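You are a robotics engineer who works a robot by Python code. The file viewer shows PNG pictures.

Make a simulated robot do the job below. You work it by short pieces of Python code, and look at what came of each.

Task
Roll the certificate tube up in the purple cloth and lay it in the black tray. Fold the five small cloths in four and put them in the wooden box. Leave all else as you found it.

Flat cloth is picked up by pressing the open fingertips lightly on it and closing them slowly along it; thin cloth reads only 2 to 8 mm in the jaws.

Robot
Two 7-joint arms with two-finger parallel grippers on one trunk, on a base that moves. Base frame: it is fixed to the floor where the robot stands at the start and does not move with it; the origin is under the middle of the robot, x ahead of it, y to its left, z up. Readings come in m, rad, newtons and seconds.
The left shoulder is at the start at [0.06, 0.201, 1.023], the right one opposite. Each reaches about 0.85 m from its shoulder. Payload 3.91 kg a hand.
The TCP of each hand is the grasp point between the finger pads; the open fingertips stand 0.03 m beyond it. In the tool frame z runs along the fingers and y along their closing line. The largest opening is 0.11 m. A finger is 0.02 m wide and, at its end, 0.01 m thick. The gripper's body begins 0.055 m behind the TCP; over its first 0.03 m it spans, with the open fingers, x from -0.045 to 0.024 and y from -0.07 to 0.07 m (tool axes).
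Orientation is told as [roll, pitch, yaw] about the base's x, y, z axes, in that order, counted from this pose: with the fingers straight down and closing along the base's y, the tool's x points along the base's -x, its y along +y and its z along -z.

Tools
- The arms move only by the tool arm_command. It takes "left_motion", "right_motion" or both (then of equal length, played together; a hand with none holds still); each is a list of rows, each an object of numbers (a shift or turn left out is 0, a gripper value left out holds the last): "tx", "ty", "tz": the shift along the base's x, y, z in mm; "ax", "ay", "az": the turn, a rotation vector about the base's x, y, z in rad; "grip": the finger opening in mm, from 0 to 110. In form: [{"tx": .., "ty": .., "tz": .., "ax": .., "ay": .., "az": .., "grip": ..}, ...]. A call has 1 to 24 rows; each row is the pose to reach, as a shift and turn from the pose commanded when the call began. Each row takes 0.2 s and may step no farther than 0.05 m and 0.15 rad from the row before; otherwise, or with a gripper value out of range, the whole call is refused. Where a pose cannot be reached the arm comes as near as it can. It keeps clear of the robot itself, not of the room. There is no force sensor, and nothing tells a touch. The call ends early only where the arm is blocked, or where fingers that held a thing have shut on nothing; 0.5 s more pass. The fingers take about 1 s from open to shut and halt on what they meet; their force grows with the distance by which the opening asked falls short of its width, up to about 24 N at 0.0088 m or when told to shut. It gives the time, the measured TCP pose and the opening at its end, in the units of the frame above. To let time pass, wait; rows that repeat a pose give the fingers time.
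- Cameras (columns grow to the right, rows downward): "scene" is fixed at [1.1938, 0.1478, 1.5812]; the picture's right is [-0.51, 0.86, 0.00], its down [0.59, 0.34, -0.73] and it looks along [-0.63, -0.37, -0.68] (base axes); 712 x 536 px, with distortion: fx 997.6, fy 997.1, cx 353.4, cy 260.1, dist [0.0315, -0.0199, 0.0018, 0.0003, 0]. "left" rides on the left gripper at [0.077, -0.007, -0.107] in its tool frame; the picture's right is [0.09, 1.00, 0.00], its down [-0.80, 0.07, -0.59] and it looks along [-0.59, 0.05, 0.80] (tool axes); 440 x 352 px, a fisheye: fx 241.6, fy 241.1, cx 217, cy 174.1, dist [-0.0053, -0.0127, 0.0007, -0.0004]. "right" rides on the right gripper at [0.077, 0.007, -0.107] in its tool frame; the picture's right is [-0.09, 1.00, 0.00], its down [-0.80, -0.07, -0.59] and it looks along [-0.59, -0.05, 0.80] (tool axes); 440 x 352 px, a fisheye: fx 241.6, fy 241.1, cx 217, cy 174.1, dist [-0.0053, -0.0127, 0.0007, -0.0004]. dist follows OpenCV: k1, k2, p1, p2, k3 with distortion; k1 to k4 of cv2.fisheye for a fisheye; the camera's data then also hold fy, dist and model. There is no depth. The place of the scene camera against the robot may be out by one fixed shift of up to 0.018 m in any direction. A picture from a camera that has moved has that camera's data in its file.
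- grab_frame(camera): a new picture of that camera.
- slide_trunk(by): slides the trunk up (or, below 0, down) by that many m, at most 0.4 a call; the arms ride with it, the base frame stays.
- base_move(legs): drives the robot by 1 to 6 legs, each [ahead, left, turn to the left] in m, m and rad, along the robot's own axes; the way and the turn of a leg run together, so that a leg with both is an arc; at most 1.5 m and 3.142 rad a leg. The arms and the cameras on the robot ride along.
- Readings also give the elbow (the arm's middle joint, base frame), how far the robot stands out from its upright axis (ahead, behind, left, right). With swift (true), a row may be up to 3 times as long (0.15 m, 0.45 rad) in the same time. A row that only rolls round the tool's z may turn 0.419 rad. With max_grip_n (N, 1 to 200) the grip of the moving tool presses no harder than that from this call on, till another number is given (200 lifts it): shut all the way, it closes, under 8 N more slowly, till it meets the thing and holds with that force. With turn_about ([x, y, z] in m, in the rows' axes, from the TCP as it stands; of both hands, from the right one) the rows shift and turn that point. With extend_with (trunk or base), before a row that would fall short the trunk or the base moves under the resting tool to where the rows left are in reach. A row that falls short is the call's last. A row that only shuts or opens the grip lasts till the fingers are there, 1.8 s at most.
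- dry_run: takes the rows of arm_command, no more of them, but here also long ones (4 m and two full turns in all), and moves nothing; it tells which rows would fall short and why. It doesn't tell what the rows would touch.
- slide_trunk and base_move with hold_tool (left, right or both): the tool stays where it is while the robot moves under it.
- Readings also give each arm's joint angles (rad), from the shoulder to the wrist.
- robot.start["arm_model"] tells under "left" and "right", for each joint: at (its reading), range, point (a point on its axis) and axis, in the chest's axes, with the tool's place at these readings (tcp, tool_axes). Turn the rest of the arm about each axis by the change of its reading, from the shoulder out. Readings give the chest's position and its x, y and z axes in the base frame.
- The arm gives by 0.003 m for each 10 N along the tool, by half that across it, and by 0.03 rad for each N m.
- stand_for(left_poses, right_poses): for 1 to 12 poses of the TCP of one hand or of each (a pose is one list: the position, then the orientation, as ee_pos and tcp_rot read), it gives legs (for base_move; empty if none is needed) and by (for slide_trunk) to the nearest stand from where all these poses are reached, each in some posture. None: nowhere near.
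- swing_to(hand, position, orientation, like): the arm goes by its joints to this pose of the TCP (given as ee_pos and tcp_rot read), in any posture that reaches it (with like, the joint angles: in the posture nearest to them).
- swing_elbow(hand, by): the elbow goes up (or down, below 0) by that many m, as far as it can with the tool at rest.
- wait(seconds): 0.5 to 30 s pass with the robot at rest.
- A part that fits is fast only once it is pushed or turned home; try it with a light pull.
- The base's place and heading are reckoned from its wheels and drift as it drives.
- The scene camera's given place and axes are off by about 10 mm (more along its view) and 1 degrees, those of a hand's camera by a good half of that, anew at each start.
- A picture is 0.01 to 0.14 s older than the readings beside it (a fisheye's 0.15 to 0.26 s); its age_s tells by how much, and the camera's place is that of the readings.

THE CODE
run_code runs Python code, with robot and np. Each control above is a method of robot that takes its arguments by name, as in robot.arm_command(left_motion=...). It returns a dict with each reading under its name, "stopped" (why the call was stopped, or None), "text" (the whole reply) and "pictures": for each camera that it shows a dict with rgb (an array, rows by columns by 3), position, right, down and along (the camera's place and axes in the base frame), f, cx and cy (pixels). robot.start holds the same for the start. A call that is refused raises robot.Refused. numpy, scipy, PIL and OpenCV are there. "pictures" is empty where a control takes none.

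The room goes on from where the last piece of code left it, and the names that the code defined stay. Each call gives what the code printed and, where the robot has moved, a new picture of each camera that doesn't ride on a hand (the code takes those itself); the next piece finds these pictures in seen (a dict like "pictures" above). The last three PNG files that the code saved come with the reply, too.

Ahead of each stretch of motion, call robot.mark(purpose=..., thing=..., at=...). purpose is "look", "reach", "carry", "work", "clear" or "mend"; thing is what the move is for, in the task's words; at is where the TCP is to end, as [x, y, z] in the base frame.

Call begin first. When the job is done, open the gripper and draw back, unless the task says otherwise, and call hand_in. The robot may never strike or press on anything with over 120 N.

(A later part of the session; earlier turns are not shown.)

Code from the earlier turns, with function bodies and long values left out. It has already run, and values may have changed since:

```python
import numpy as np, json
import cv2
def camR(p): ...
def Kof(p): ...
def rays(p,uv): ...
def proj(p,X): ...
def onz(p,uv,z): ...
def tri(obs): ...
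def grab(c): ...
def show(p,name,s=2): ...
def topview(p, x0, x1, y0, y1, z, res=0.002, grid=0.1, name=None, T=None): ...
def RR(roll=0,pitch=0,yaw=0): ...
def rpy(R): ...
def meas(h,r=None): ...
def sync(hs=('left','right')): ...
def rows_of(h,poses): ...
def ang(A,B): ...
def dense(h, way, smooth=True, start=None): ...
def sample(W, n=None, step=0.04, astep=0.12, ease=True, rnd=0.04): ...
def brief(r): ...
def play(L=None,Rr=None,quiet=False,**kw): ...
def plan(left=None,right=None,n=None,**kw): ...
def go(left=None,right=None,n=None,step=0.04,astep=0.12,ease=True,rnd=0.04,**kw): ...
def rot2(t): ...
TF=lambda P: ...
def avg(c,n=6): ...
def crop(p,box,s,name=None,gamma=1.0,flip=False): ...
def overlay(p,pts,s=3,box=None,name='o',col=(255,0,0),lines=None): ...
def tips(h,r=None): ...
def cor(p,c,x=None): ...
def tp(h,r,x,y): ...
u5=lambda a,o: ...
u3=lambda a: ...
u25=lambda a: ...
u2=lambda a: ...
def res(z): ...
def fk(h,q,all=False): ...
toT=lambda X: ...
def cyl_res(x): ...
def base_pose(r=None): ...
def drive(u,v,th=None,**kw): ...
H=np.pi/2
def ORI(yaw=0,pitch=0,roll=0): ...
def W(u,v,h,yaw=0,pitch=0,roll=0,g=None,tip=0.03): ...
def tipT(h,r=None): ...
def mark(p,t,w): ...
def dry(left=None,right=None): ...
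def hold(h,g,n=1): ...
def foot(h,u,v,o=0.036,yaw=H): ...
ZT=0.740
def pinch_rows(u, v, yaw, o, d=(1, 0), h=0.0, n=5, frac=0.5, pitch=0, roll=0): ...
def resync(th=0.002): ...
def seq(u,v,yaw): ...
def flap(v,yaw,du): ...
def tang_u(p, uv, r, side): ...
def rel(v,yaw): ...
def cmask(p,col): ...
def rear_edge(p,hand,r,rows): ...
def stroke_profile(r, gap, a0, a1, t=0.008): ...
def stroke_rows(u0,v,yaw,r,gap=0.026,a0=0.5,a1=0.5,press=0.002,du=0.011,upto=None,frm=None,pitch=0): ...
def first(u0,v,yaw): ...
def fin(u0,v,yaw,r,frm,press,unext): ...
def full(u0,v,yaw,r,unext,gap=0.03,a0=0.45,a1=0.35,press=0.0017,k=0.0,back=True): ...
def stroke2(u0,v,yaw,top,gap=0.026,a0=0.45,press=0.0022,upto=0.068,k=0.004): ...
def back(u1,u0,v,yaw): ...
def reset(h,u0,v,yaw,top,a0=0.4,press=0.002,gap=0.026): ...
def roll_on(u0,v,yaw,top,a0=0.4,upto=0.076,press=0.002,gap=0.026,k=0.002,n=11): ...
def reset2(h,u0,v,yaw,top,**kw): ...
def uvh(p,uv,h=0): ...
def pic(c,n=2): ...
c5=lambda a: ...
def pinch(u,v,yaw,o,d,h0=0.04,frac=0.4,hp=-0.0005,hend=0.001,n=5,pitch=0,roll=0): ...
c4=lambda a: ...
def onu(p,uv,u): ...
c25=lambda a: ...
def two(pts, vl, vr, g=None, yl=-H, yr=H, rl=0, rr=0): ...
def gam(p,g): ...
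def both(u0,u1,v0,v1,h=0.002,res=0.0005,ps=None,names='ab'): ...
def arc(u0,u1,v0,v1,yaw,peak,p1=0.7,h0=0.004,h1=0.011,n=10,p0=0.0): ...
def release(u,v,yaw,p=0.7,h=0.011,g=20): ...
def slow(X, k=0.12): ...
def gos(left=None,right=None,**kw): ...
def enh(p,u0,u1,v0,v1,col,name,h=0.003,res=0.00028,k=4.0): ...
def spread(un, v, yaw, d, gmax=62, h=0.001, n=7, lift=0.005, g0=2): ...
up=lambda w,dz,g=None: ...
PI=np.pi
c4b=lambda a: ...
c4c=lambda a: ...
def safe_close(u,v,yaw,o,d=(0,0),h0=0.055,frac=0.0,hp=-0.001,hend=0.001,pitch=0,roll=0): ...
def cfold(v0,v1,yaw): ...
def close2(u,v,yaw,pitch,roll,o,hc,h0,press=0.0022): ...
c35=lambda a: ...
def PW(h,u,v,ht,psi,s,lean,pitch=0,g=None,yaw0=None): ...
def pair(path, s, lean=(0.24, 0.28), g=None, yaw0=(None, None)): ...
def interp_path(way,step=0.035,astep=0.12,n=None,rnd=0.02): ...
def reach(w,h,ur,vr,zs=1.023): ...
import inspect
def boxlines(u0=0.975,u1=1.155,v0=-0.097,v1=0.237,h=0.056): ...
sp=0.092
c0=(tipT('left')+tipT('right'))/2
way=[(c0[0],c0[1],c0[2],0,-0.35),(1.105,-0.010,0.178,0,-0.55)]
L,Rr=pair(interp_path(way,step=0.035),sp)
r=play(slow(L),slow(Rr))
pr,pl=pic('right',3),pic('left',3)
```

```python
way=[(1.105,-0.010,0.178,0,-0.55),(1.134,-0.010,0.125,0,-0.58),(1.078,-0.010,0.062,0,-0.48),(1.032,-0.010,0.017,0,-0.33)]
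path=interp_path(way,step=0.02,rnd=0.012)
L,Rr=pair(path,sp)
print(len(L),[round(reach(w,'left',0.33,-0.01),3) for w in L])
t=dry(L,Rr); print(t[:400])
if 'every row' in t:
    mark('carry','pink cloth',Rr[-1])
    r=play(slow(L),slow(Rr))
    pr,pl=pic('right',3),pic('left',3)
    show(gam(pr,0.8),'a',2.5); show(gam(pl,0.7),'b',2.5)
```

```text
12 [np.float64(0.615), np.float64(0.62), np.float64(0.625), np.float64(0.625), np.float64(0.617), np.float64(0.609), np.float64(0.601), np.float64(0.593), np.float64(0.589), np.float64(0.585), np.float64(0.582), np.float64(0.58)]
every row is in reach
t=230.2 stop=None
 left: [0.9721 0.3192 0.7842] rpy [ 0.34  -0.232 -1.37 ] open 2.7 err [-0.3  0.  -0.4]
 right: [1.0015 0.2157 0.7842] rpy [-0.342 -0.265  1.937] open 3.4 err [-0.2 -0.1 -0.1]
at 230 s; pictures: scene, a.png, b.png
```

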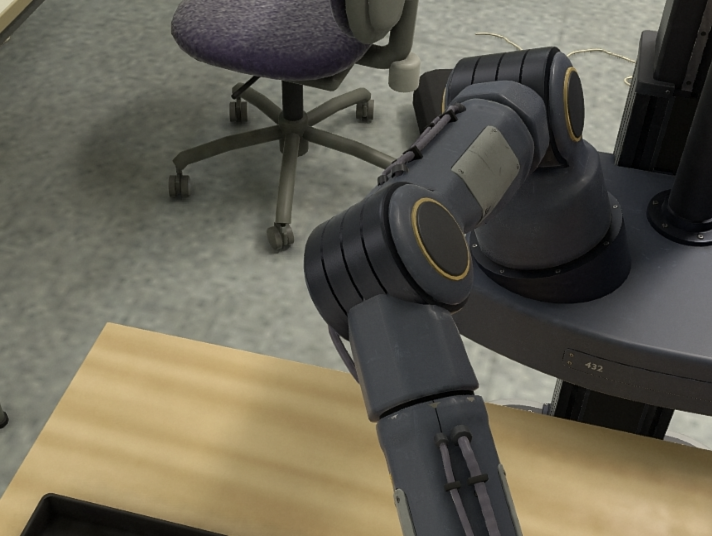

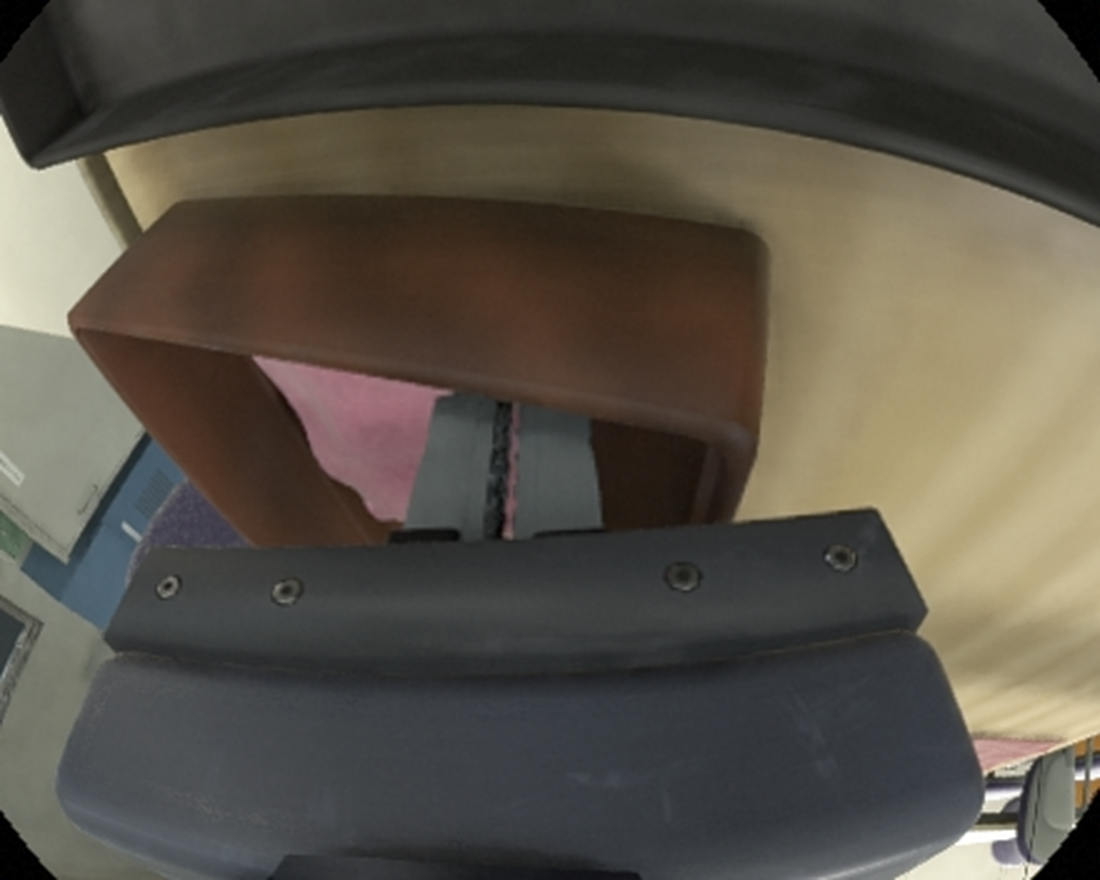

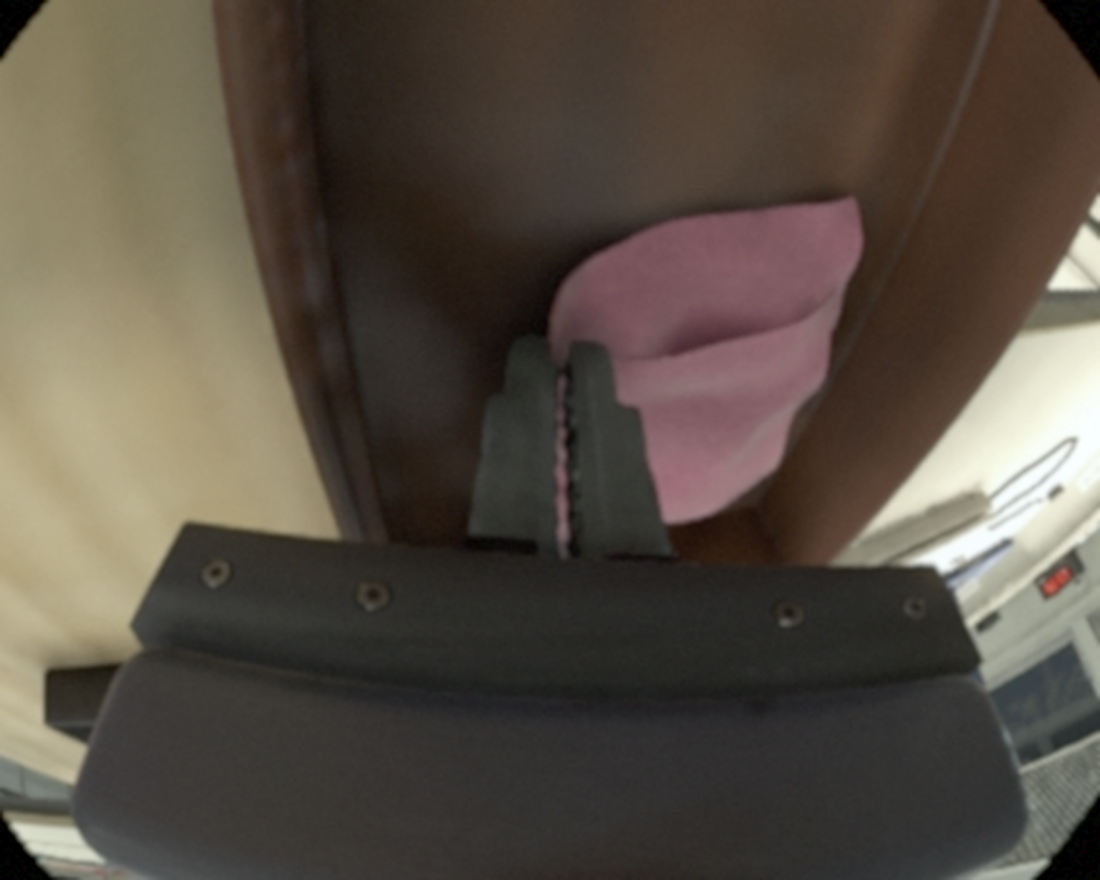

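```python
topview(gam(pl,0.7),0.96,1.19,-0.12,0.15,ZT+0.010,res=0.0003,grid=0.05,name='a',T=TF)
print(uvh(pl,u25([(855,198),(832,305),(825,385),(778,465),(680,222),(670,355),(565,280)]),0.010))
```

```text
[[ 1.1176  0.083 ]
 [ 1.128   0.0425]
 [ 1.1465  0.0014]
 [ 1.1459 -0.0488]
 [ 1.0609  0.0745]
 [ 1.0694  0.029 ]
 [ 1.0331  0.0599]]
at 230 s; pictures: a.png
```

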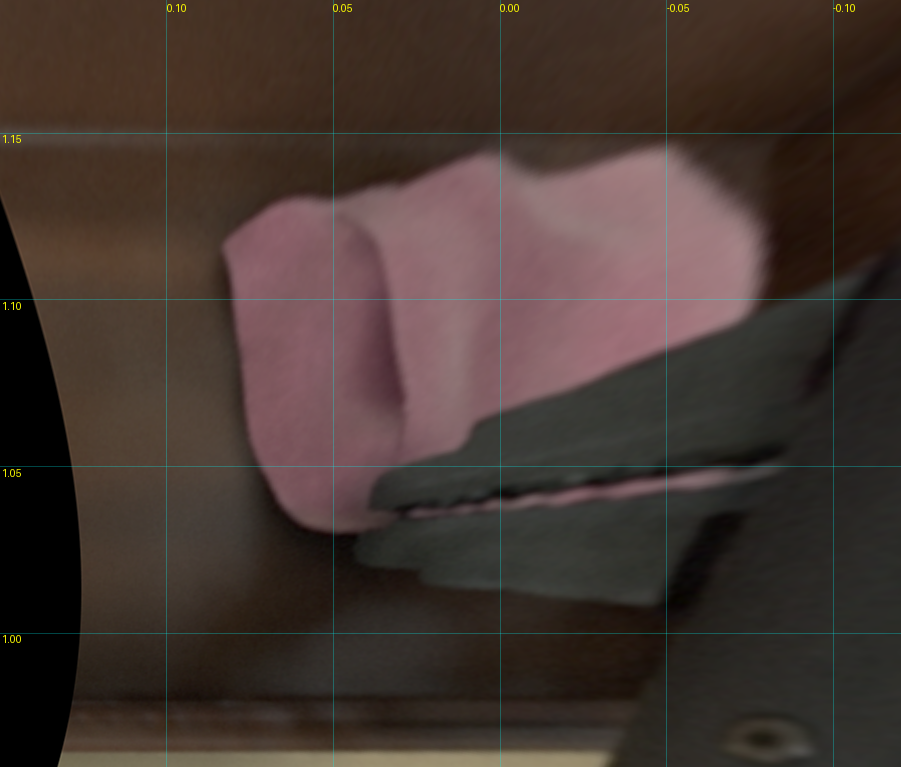

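```python
path=[(1.032,-0.010,0.018,0,-0.33,18),(1.032,-0.010,0.019,0,-0.33,18),(1.029,-0.010,0.024,0,-0.33,18),(1.022,-0.010,0.036,0,-0.33,18),(1.016,-0.010,0.06,0,-0.33,20),(1.012,-0.010,0.095,0,-0.33,26),(1.008,-0.010,0.13,0,-0.33,34),(1.005,-0.010,0.15,0,-0.33,40)]
L,Rr=pair(path,sp)
mark('clear','pink cloth',Rr[-1])
r=play(slow(L),slow(Rr))
pr,pl=pic('right',3),pic('left',3)
show(gam(pl,0.7),'c',2)
topview(gam(pr,0.8),0.96,1.19,-0.12,0.15,ZT+0.012,res=0.0003,grid=0.05,name='a',T=TF)
topview(gam(pl,0.7),0.96,1.19,-0.12,0.15,ZT+0.012,res=0.0003,grid=0.05,name='b',T=TF)
```

```text
t=232.7 stop=None
 left: [0.9462 0.3124 0.9177] rpy [ 0.34  -0.232 -1.37 ] open 39.5 err [-0.2  0.5  0.1]
 right: [0.9752 0.2088 0.9173] rpy [-0.34  -0.265  1.936] open 40.3 err [-0.5  0.3  0. ]
at 233 s; pictures: scene, c.png, a.png, b.png
```

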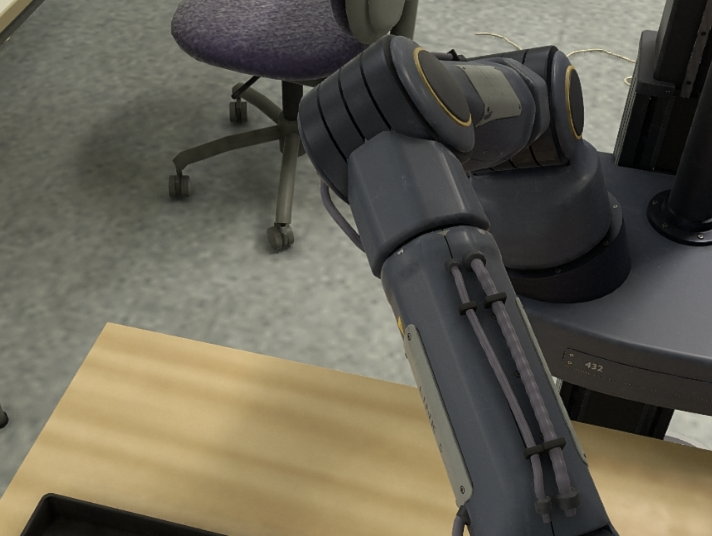

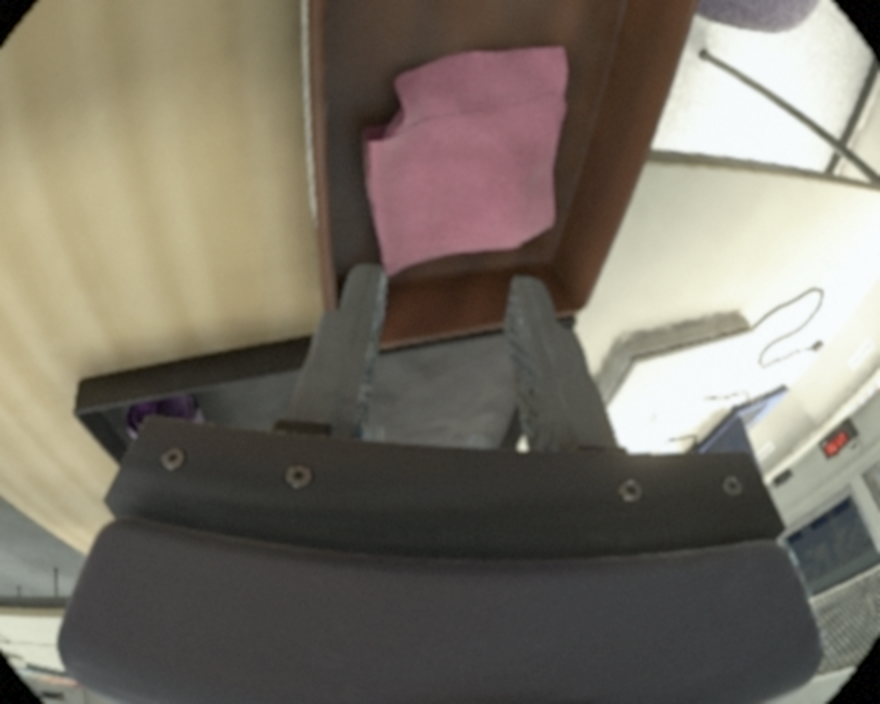

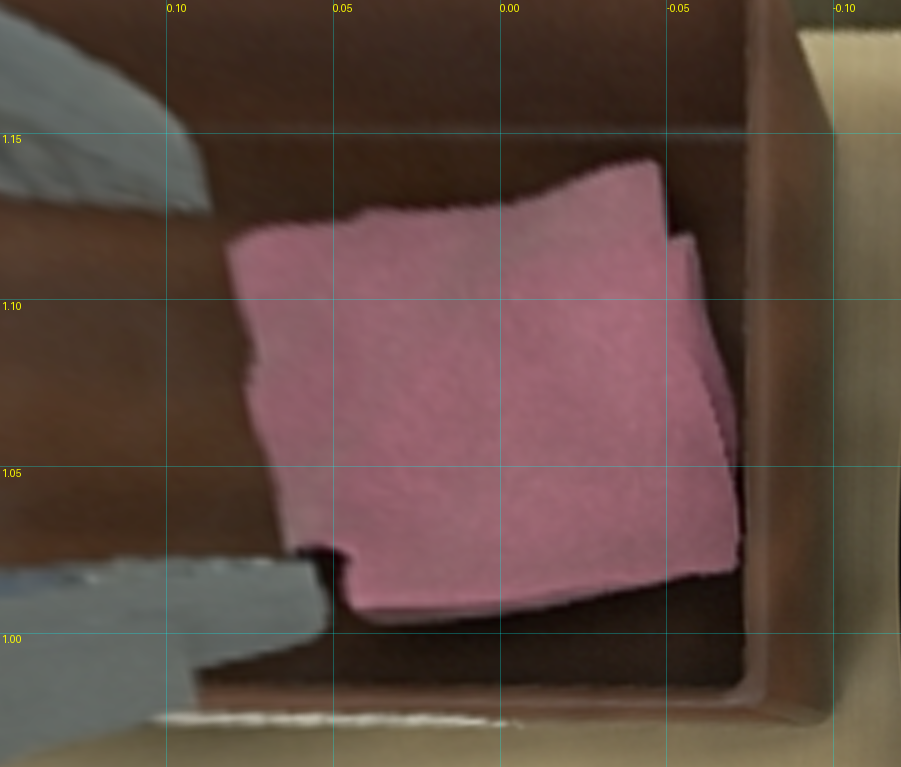

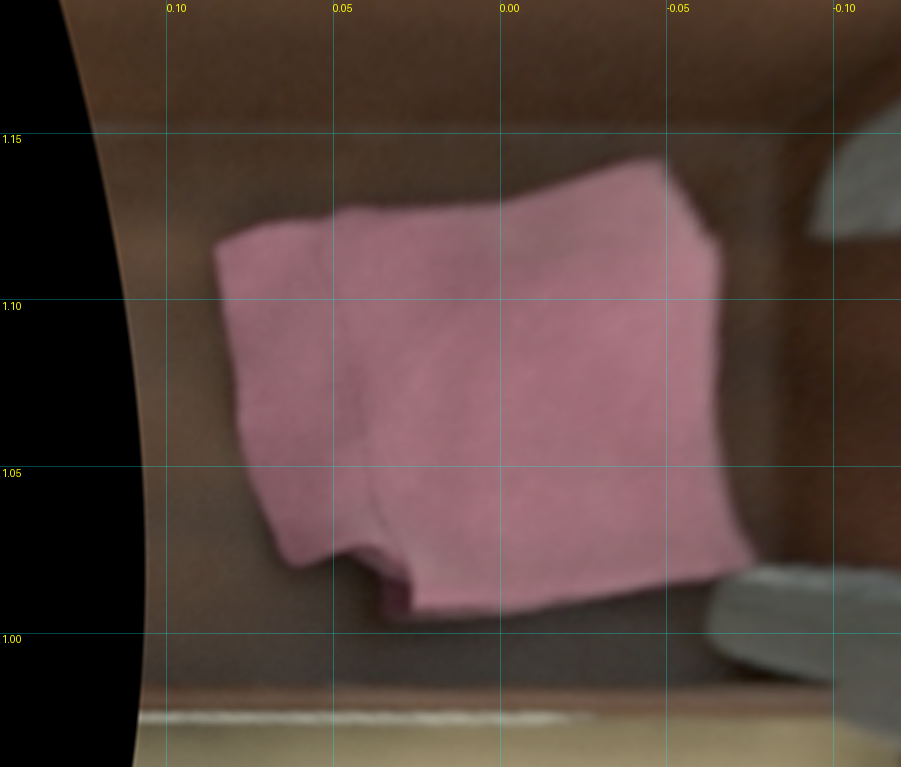

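```python
vr=-0.01
def side(u,v,h,s,pitch=0,psi=0,g=None,lean=0.0): return [x[0] for x in pair([(u,v,h,psi,pitch)],s,lean=(lean,lean),g=g)]
seq=[side(0.695,vr,0.06,0.22),side(0.695,vr,0.0,0.22),side(0.72,vr,0.15,0.22,-0.2),side(0.90,vr,0.13,0.22,-0.5),side(0.78,vr,0.012,0.22,-0.6)]
L=[s[0] for s in seq]; Rr=[s[1] for s in seq]
L+=[W(0.80,vr+0.10,0.08,-H-0.5,-0.2),W(0.89,vr+0.02,0.06,-PI+0.3,0.2),W(0.90,vr,0.003,-PI+0.001,0.24)]
Rr+=[W(0.76,vr-0.10,0.08,H-0.5,-0.4),W(0.77,vr-0.02,0.06,0.3,-0.3),W(0.785,vr,0.003,0,-0.3)]
print(dry(L,Rr))
print(robot.start['arm_model']['left'] if False else '')
```

```text
every row is in reach
at 233 s; pictures: scene
```

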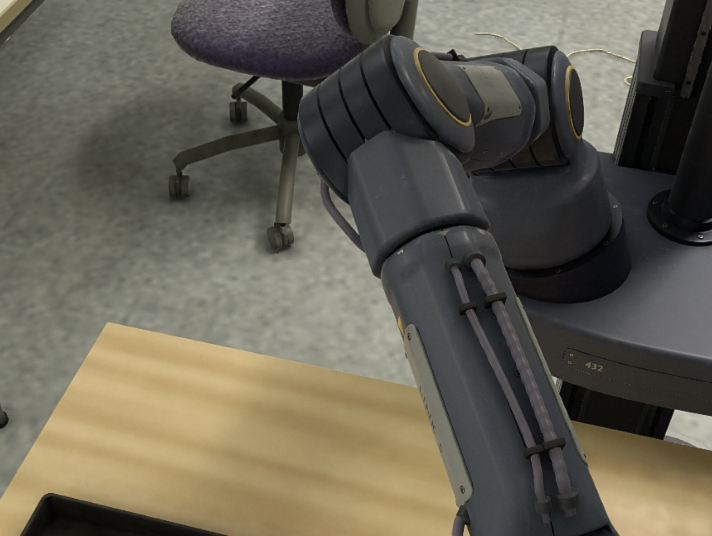

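```python
mark('reach','red cloth',TF([1.0,0.44,ZT+0.18]))
r=drive(0.33,0.4425)
pr,pl=pic('right',3),pic('left',3)
topview(pr,0.5,1.2,0.2,0.95,ZT+0.001,res=0.0008,grid=0.05,name='a',T=TF)
topview(gam(pl,0.75),0.5,1.2,0.2,0.95,ZT+0.001,res=0.0008,grid=0.05,name='b',T=TF)
```

```text
base [0.3317 0.4478 0.    ] 0.2769 [0.1873, 0.5209, 0.281] None
at 236 s; pictures: scene, a.png, b.png
```

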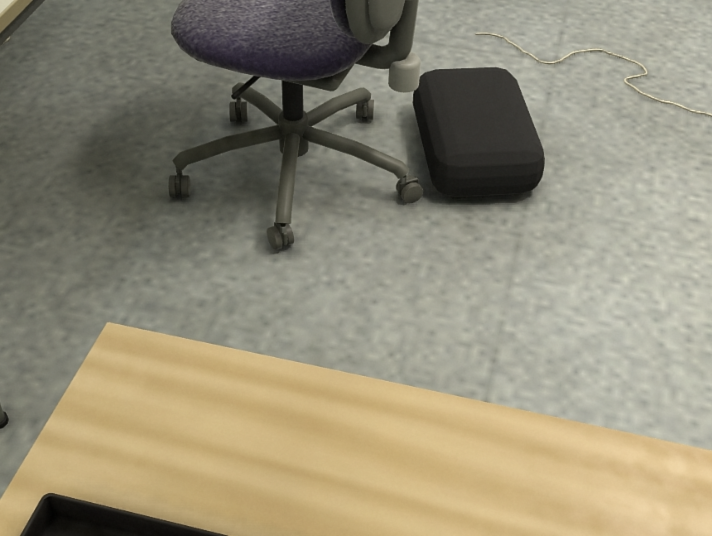

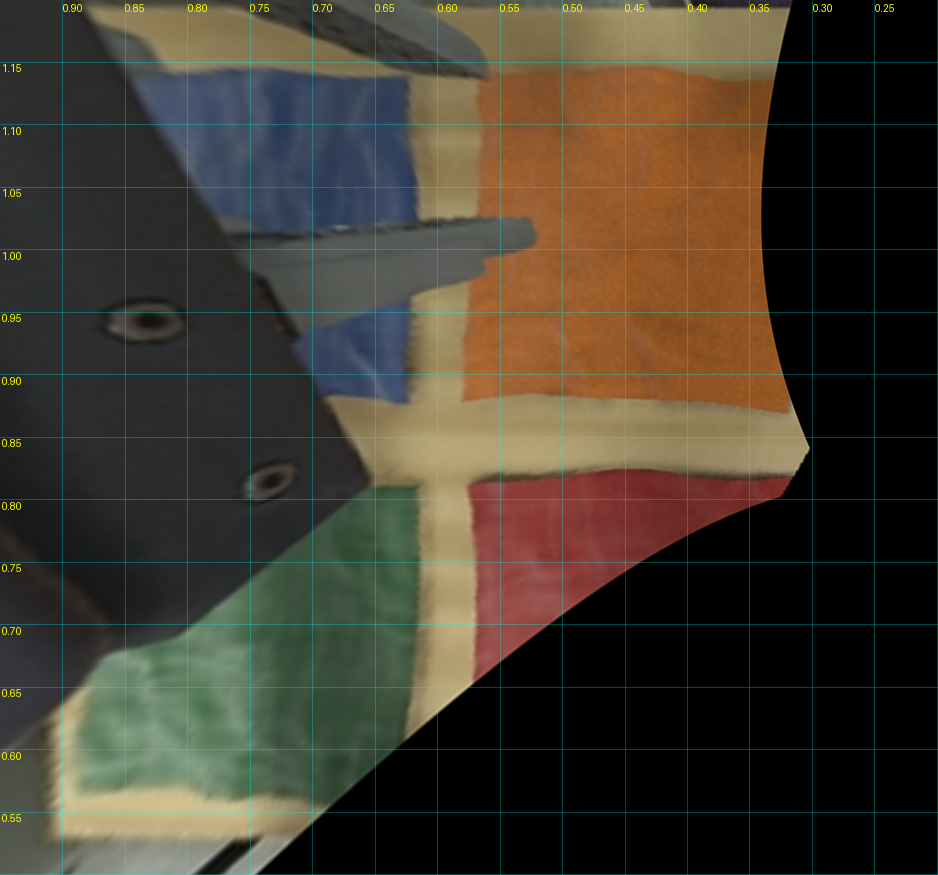

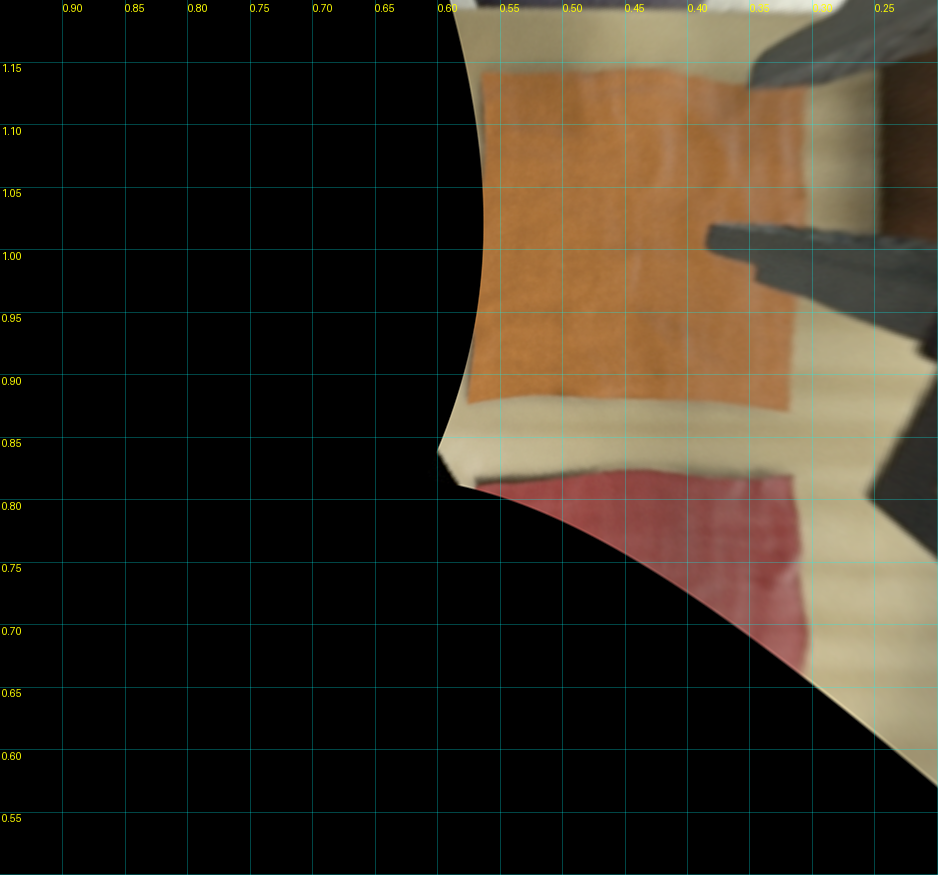

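```python
def outline(ps,col,u0,u1,v0,v1,h=0.0015,res=0.0005):
    M=None
    for p in ps:
        I=np.array(topview(p,u0,u1,v0,v1,ZT+h,res=res,grid=None,T=TF)); m=cmask(dict(rgb=I),col)
        m=cv2.morphologyEx(m.astype(np.uint8),cv2.MORPH_OPEN,np.ones((5,5)))
        M=[m] if M is None else M+[m]
    return M
def edges(m,u0,u1,v0,v1,us=(),vs=(),res=0.0005):
    out={}
    for u in us:
        i=int(round((u1-u)/res)); j=np.where(m[i-3:i+4].mean(0)>0.5)[0]
        if len(j): out[f'u{u:.3f}']=(round(v1-(j[-1]+.5)*res,4),round(v1-(j[0]-.5)*res,4))
    for v in vs:
        j=int(round((v1-v)/res)); i=np.where(m[:,j-3:j+4].mean(1)>0.5)[0]
        if len(i): out[f'v{v:.3f}']=(round(u1-(i[-1]+.5)*res,4),round(u1-(i[0]-.5)*res,4))
    return {k:tuple(float(x) for x in v) for k,v in out.items()}
B=(0.84,1.18,0.27,0.61)
for m in outline((pr,pl),'orange',*B): print(edges(m,*B,us=(0.90,0.96,1.04,1.11),vs=(0.335,0.38,0.44,0.50,0.55)))
for uu in (1.018,1.010,1.002):
  for ln in (0,0.15):
    l,r_=side(uu,0.44,0.0,0.22,lean=ln); l0,r0=side(uu,0.44,0.06,0.22,lean=ln)
    print(uu,ln,dry([l0,l],[r0,r_])[:200])
```

```text
{'u0.900': (0.3232, 0.5792), 'u0.960': (0.3362, 0.5742), 'u1.040': (0.3408, 0.5662), 'u1.110': (0.3348, 0.5672), 'v0.335': (0.8718, 1.1358), 'v0.380': (0.8782, 1.1368), 'v0.440': (0.8818, 1.1468), 'v0.500': (0.8838, 1.1438), 'v0.550': (0.8838, 1.1418)}
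{'u0.900': (0.3198, 0.5748), 'u0.960': (0.3147, 0.5682), 'u1.040': (0.3062, 0.5642), 'u1.110': (0.3092, 0.5638), 'v0.335': (0.8738, 1.1272), 'v0.380': (0.8798, 1.1348), 'v0.440': (0.8812, 1.1452), 'v0.500': (0.8838, 1.1422), 'v0.550': (0.8818, 1.1418)}
1.018 0 every row is in reach
1.018 0.15 every row is in reach
1.01 0 every row is in reach
1.01 0.15 every row is in reach
1.002 0 every row is in reach
1.002 0.15 every row is in reach
at 236 s; pictures: scene
```

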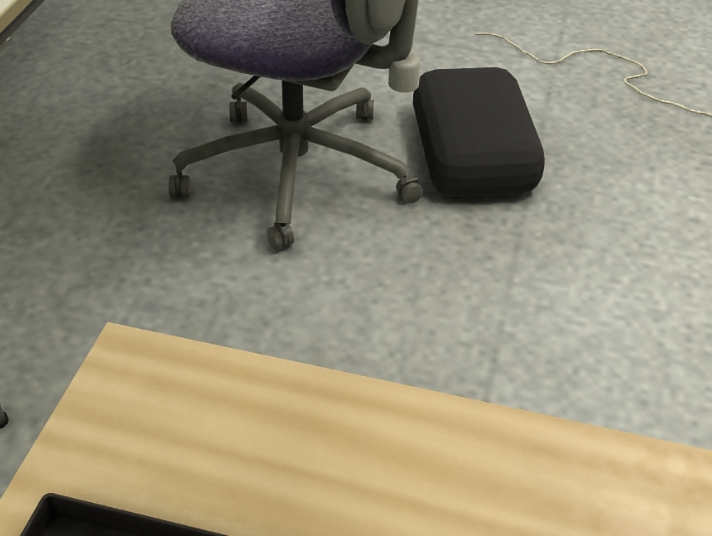

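```python
oc=dict(u=1.0165,v=0.437,s=0.22,psi=-0.041)
l,r_=side(oc['u'],oc['v'],0.04,oc['s'],psi=oc['psi'],g=40)
mark('reach','orange cloth',r_)
r=gos([l],[r_],step=0.03,astep=0.10)
pr,pl=pic('right',3),pic('left',3)
def footp(w,o=0.04):
    p,R,_=w; o/=2
    return [[p+R@np.array([x,s*y,0.03]) for x,y in ((.01,o),(.01,o+.01),(-.01,o+.01),(-.01,o),(.01,o))] for s in (-1,1)]
l0,r0=side(oc['u'],oc['v'],0.0014,oc['s'],psi=oc['psi'])
overlay(pr,None,s=2,name='a',lines=footp(r0),col=(0,255,0)); overlay(gam(pl,0.75),None,s=2,name='b',lines=footp(l0),col=(0,255,0))
for m in outline((pr,pl),'orange',*B): print(edges(m,*B,us=(0.90,0.96,1.0,1.04,1.11),vs=(0.335,0.38,0.44,0.50,0.55)))
```

```text
t=238.0 stop=None
 left: [0.8339 0.8047 0.8101] rpy [-0.002  0.    -1.339] open 39.5 err [-0.2  1.1  0.1]
 right: [0.885  0.5902 0.8099] rpy [-0.002  0.002  1.805] open 40.3 err [-0.1  0.6 -0.1]
{'u0.900': (0.3202, 0.4332), 'u0.960': (0.3137, 0.3862), 'u1.000': (0.3082, 0.4328), 'u1.040': (0.3077, 0.4318), 'u1.110': (0.3102, 0.3992), 'v0.335': (0.8722, 1.1342), 'v0.380': (0.8788, 1.1348)}
{'u0.900': (0.4398, 0.5768), 'u0.960': (0.4912, 0.5738), 'u1.000': (0.4372, 0.5722), 'u1.040': (0.4342, 0.5688), 'u1.110': (0.4622, 0.5662), 'v0.440': (0.8988, 1.1422), 'v0.500': (0.8808, 1.1398), 'v0.550': (0.8808, 1.1392)}
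at 238 s; pictures: scene, a.png, b.png
```

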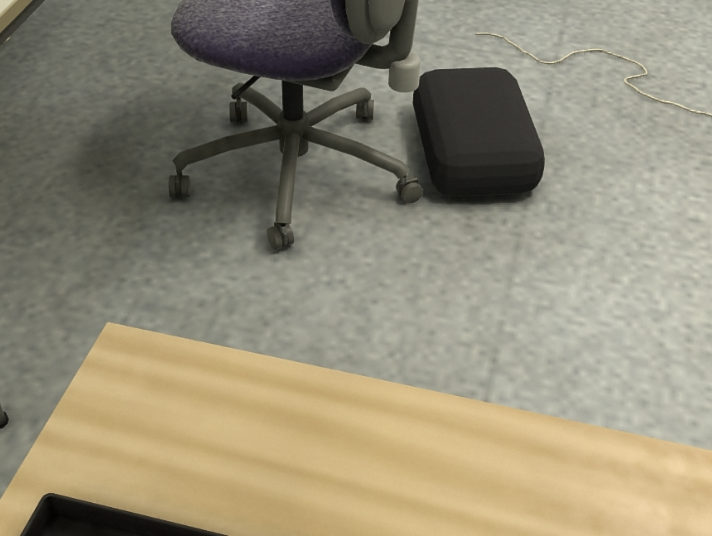

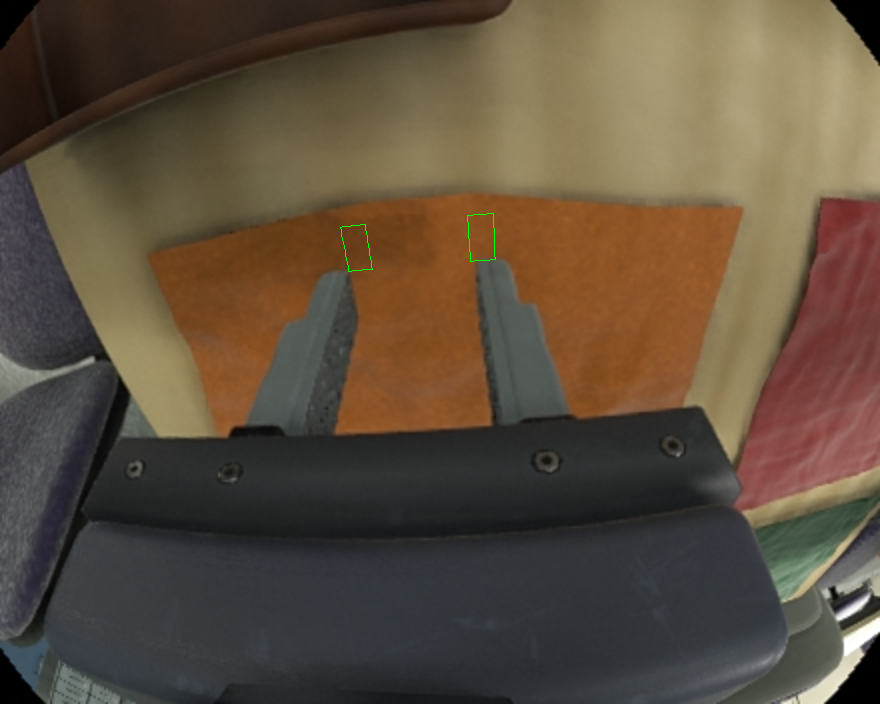

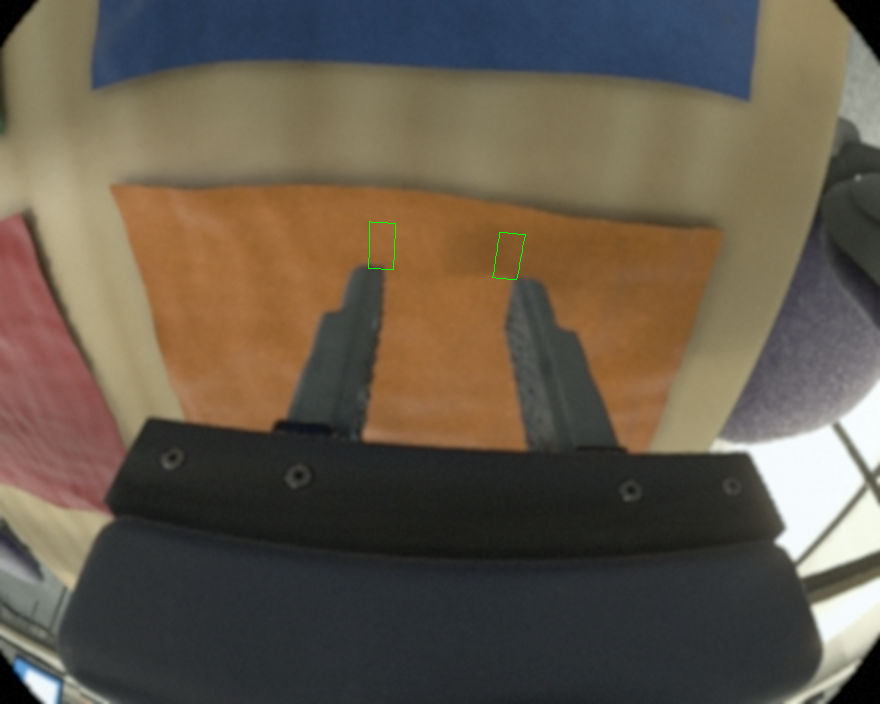

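```python
def pinch_pair(u,v,s,psi,o=40,h0=0.04,hc=0.0014,press=0.0024):
    hs=[h for h in (0.045,0.022) if h<h0-0.01]+[hc+0.007,hc+0.001,hc-press]
    path=[(u,v,h,psi,0,o) for h in hs]+[(u,v,hc-press,psi,0,g) for g in (o*0.78,o*0.56,o*0.34,0,0,0)]+[(u,v,hc,psi,0,0)]
    return pair(path,s,lean=(0,0))
oc=dict(u=1.0055,v=0.439,s=0.222,psi=-0.041)
L,Rr=pinch_pair(oc['u'],oc['v'],oc['s'],oc['psi'])
L2,R2=pair([(oc['u'],oc['v'],h,oc['psi'],0,0) for h in (0.012,0.028,0.031)],oc['s'],lean=(0,0))
mark('reach','orange cloth',Rr[-1])
r=play(L+L2,Rr+R2)
pr,pl=pic('right',3),pic('left',3)
show(pr,'a',2); show(gam(pl,0.75),'b',2)
```

```text
t=243.5 stop=None
 left: [0.8214 0.804  0.8011] rpy [ 0.002  0.002 -1.337] open 2.3 err [-1.4  0.5  0.1]
 right: [0.8744 0.5887 0.8014] rpy [-0.002  0.     1.803] open 2.3 err [0.2 1.1 0.4]
at 244 s; pictures: scene, a.png, b.png
```

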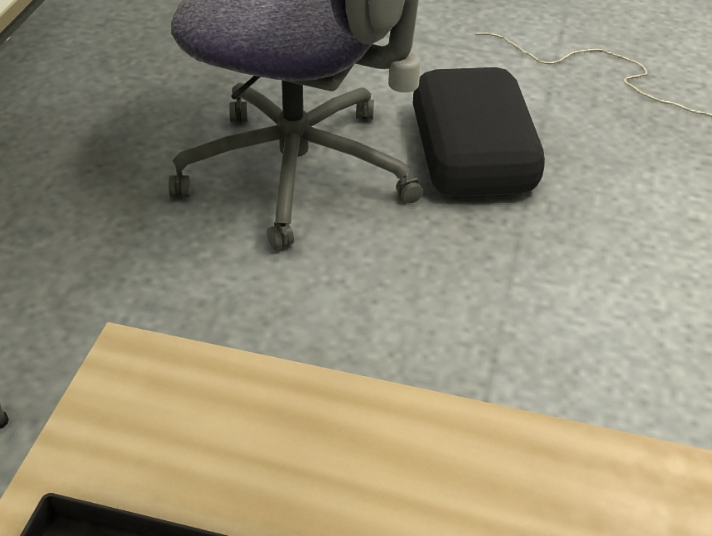

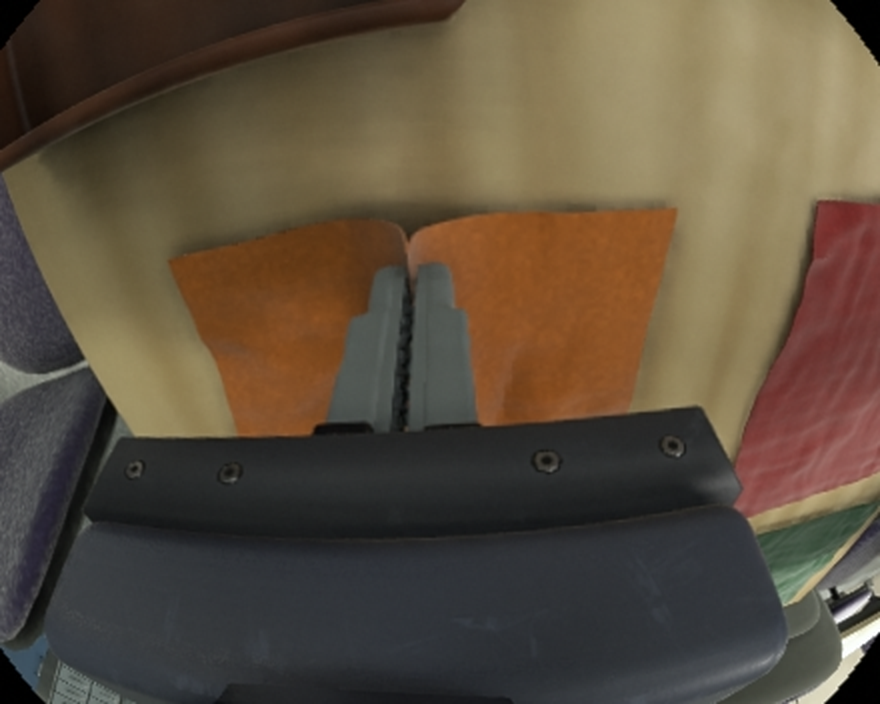

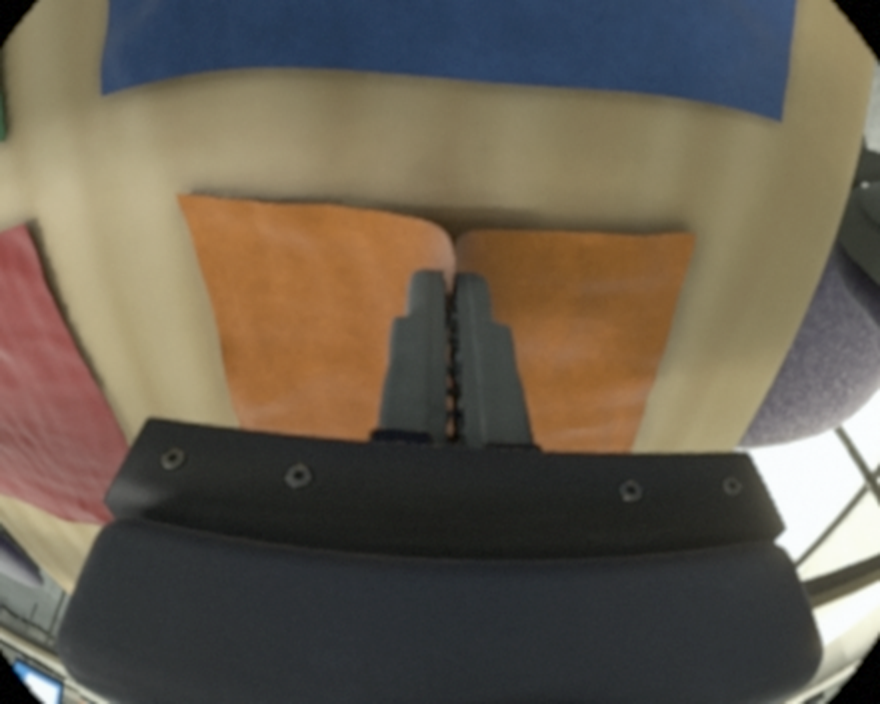

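```python
s1=0.221
way=[(1.0055,0.439,0.031,-0.041,0),(1.0,0.441,0.125,-0.03,0),(0.93,0.445,0.155,-0.01,0.05),(0.745,0.4478,0.15,0,0.3)]
L,Rr=pair(interp_path(way,step=0.035,rnd=0.03),s1,lean=(0,0),g=0)
t=dry(L,Rr); print(t[:200])
if 'every row' in t:
    mark('work','orange cloth',Rr[-1])
    r=play(L,Rr)
    if not r['stopped'] and min(r['left_opening'],r['right_opening'])>0.001:
        mark('carry','orange cloth',TF([0.745,0.04,ZT+0.18]))
        r=drive(0.33,0.152)
    print(tipT('left'),tipT('right'),r['left_opening'],r['right_opening'])
    pr,pl=pic('right',3),pic('left',3)
    overlay(pr,None,s=2,name='a',lines=boxlines(u1=1.164),col=(0,255,0)); overlay(gam(pl,0.75),None,s=2,name='b',lines=boxlines(u1=1.164),col=(0,255,0))
```

```text
every row is in reach
t=247.1 stop=None
 left: [0.5736 0.7427 0.9185] rpy [-0.295  0.    -1.299] open 2.3 err [-0.3  0.7 -0.2]
 right: [0.6335 0.5296 0.9187] rpy [0.302 0.002 1.843] open 2.3 err [-0.4  0.3  0. ]
base [0.3294 0.1506 0.    ] 0.2727 [0.2702, 0.2343, 0.271] None
[0.74389024 0.25944805 0.15019594] [0.74264742 0.03803722 0.14995775] 0.0023 0.0023
at 250 s; pictures: scene, a.png, b.png
```

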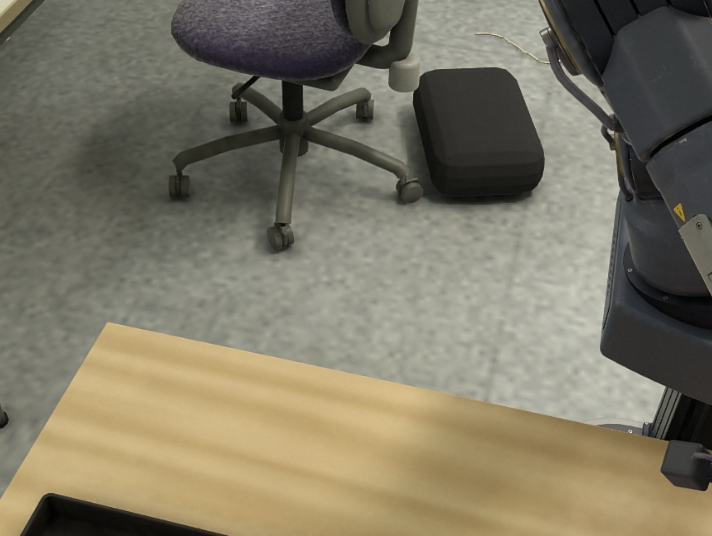

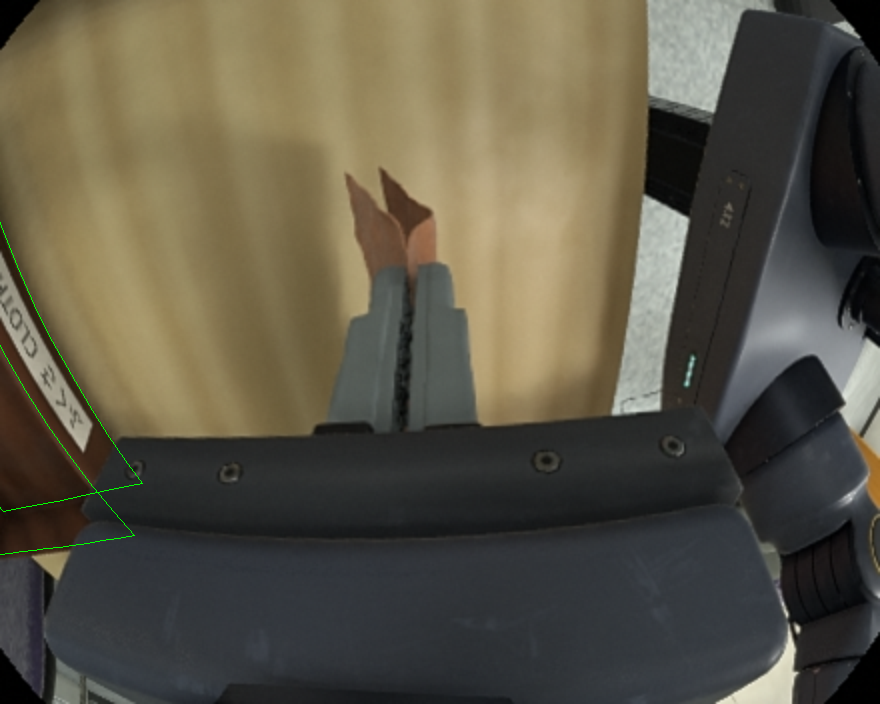

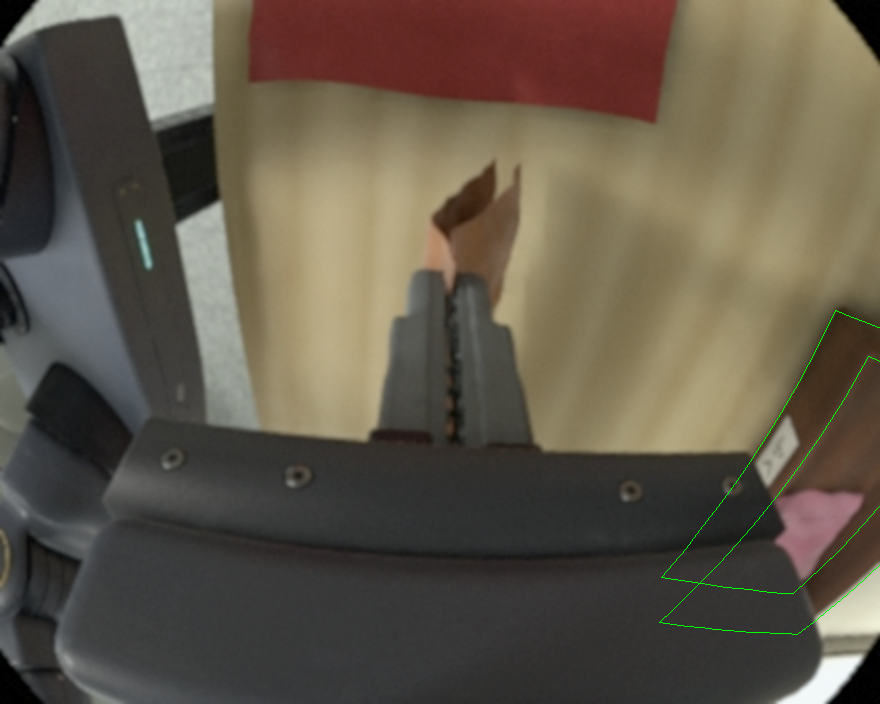

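```python
c0=(tipT('left')+tipT('right'))/2; vc=0.1495
way=[(c0[0],c0[1],c0[2],0,0.3),(0.735,vc,0.124,0,0.42),(0.795,vc,0.058,0,0.5),(0.850,vc,0.012,0,0.5)]
L,Rr=pair(interp_path(way,step=0.02,rnd=0.012),s1,lean=(0,0),g=0)
t=dry(L,Rr); print(t[:200])
if 'every row' in t:
    mark('work','orange cloth',Rr[-1])
    r=play(slow(L),slow(Rr))
    pr,pl=pic('right',3),pic('left',3)
    show(pr,'a',2); show(gam(pl,0.75),'b',2)
```

```text
every row is in reach
t=252.4 stop=None
 left: [0.7612 0.4858 0.7779] rpy [-0.499 -0.002 -1.295] open 2.3 err [-0.1  0.8 -0.4]
 right: [0.8211 0.2725 0.7781] rpy [ 0.496 -0.002  1.846] open 2.3 err [-0.2  0.2 -0.2]
at 252 s; pictures: scene, a.png, b.png
```

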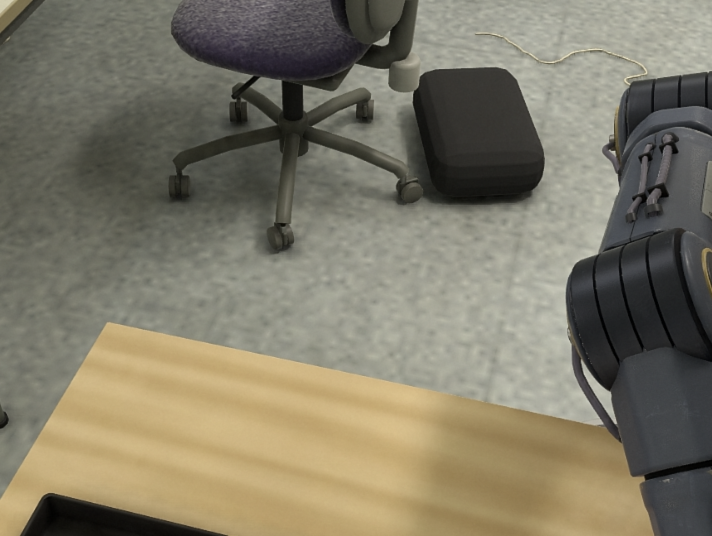

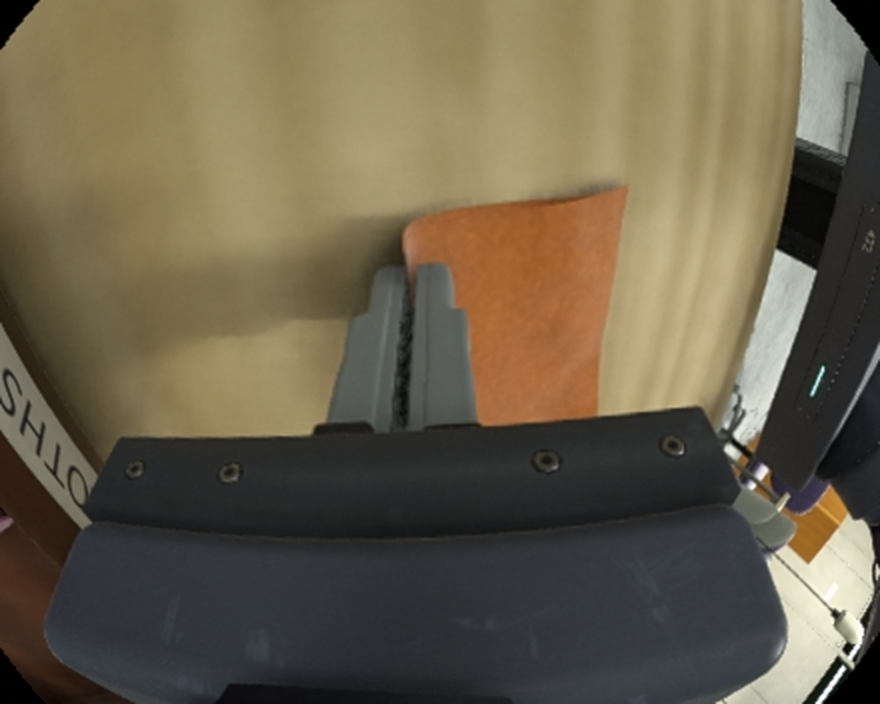

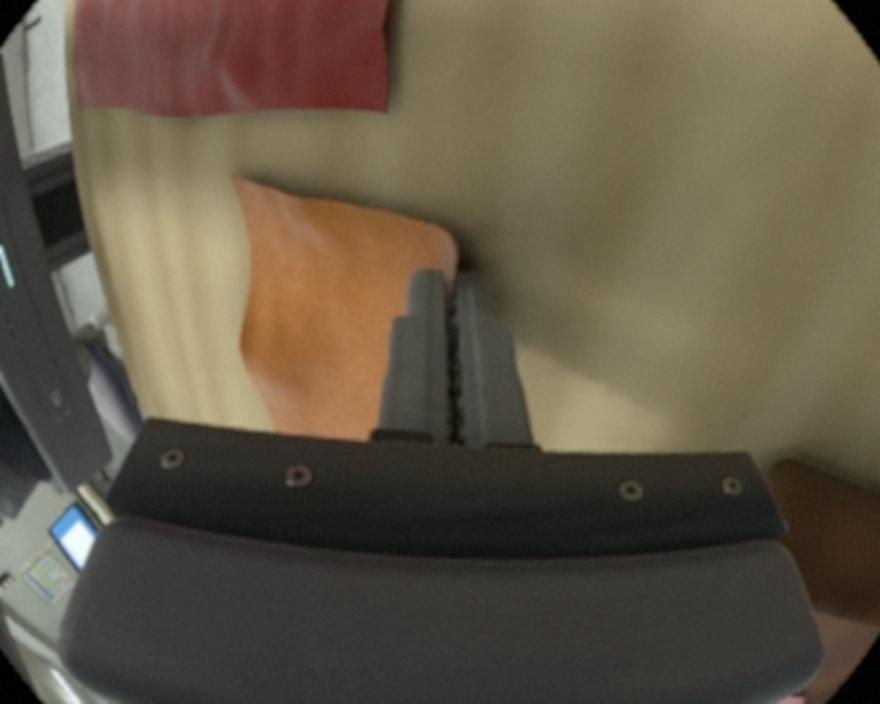

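```python
pr,pl=pic('right',6),pic('left',6)
enh(pr,0.70,0.88,-0.0,0.20,'orange','a',res=0.00025)
enh(pl,0.70,0.88,0.10,0.30,'orange','b',res=0.00025)
crop(pr,(230,80,340,215),7,'c',0.8)
print(uvh(pr,u2([(628,184),(608,310),(598,410)]),0.003).tolist(), uvh(pl,u2([(232,177),(250,260),(241,345),(272,425)]),0.003).tolist())
```

```text
[[0.7396, 0.0249], [0.7451, 0.089], [0.7404, 0.1602]] [[0.7383, 0.2799], [0.7459, 0.241], [0.7284, 0.1853], [0.7431, 0.133]]
at 252 s; pictures: a.png, b.png, c.png
```

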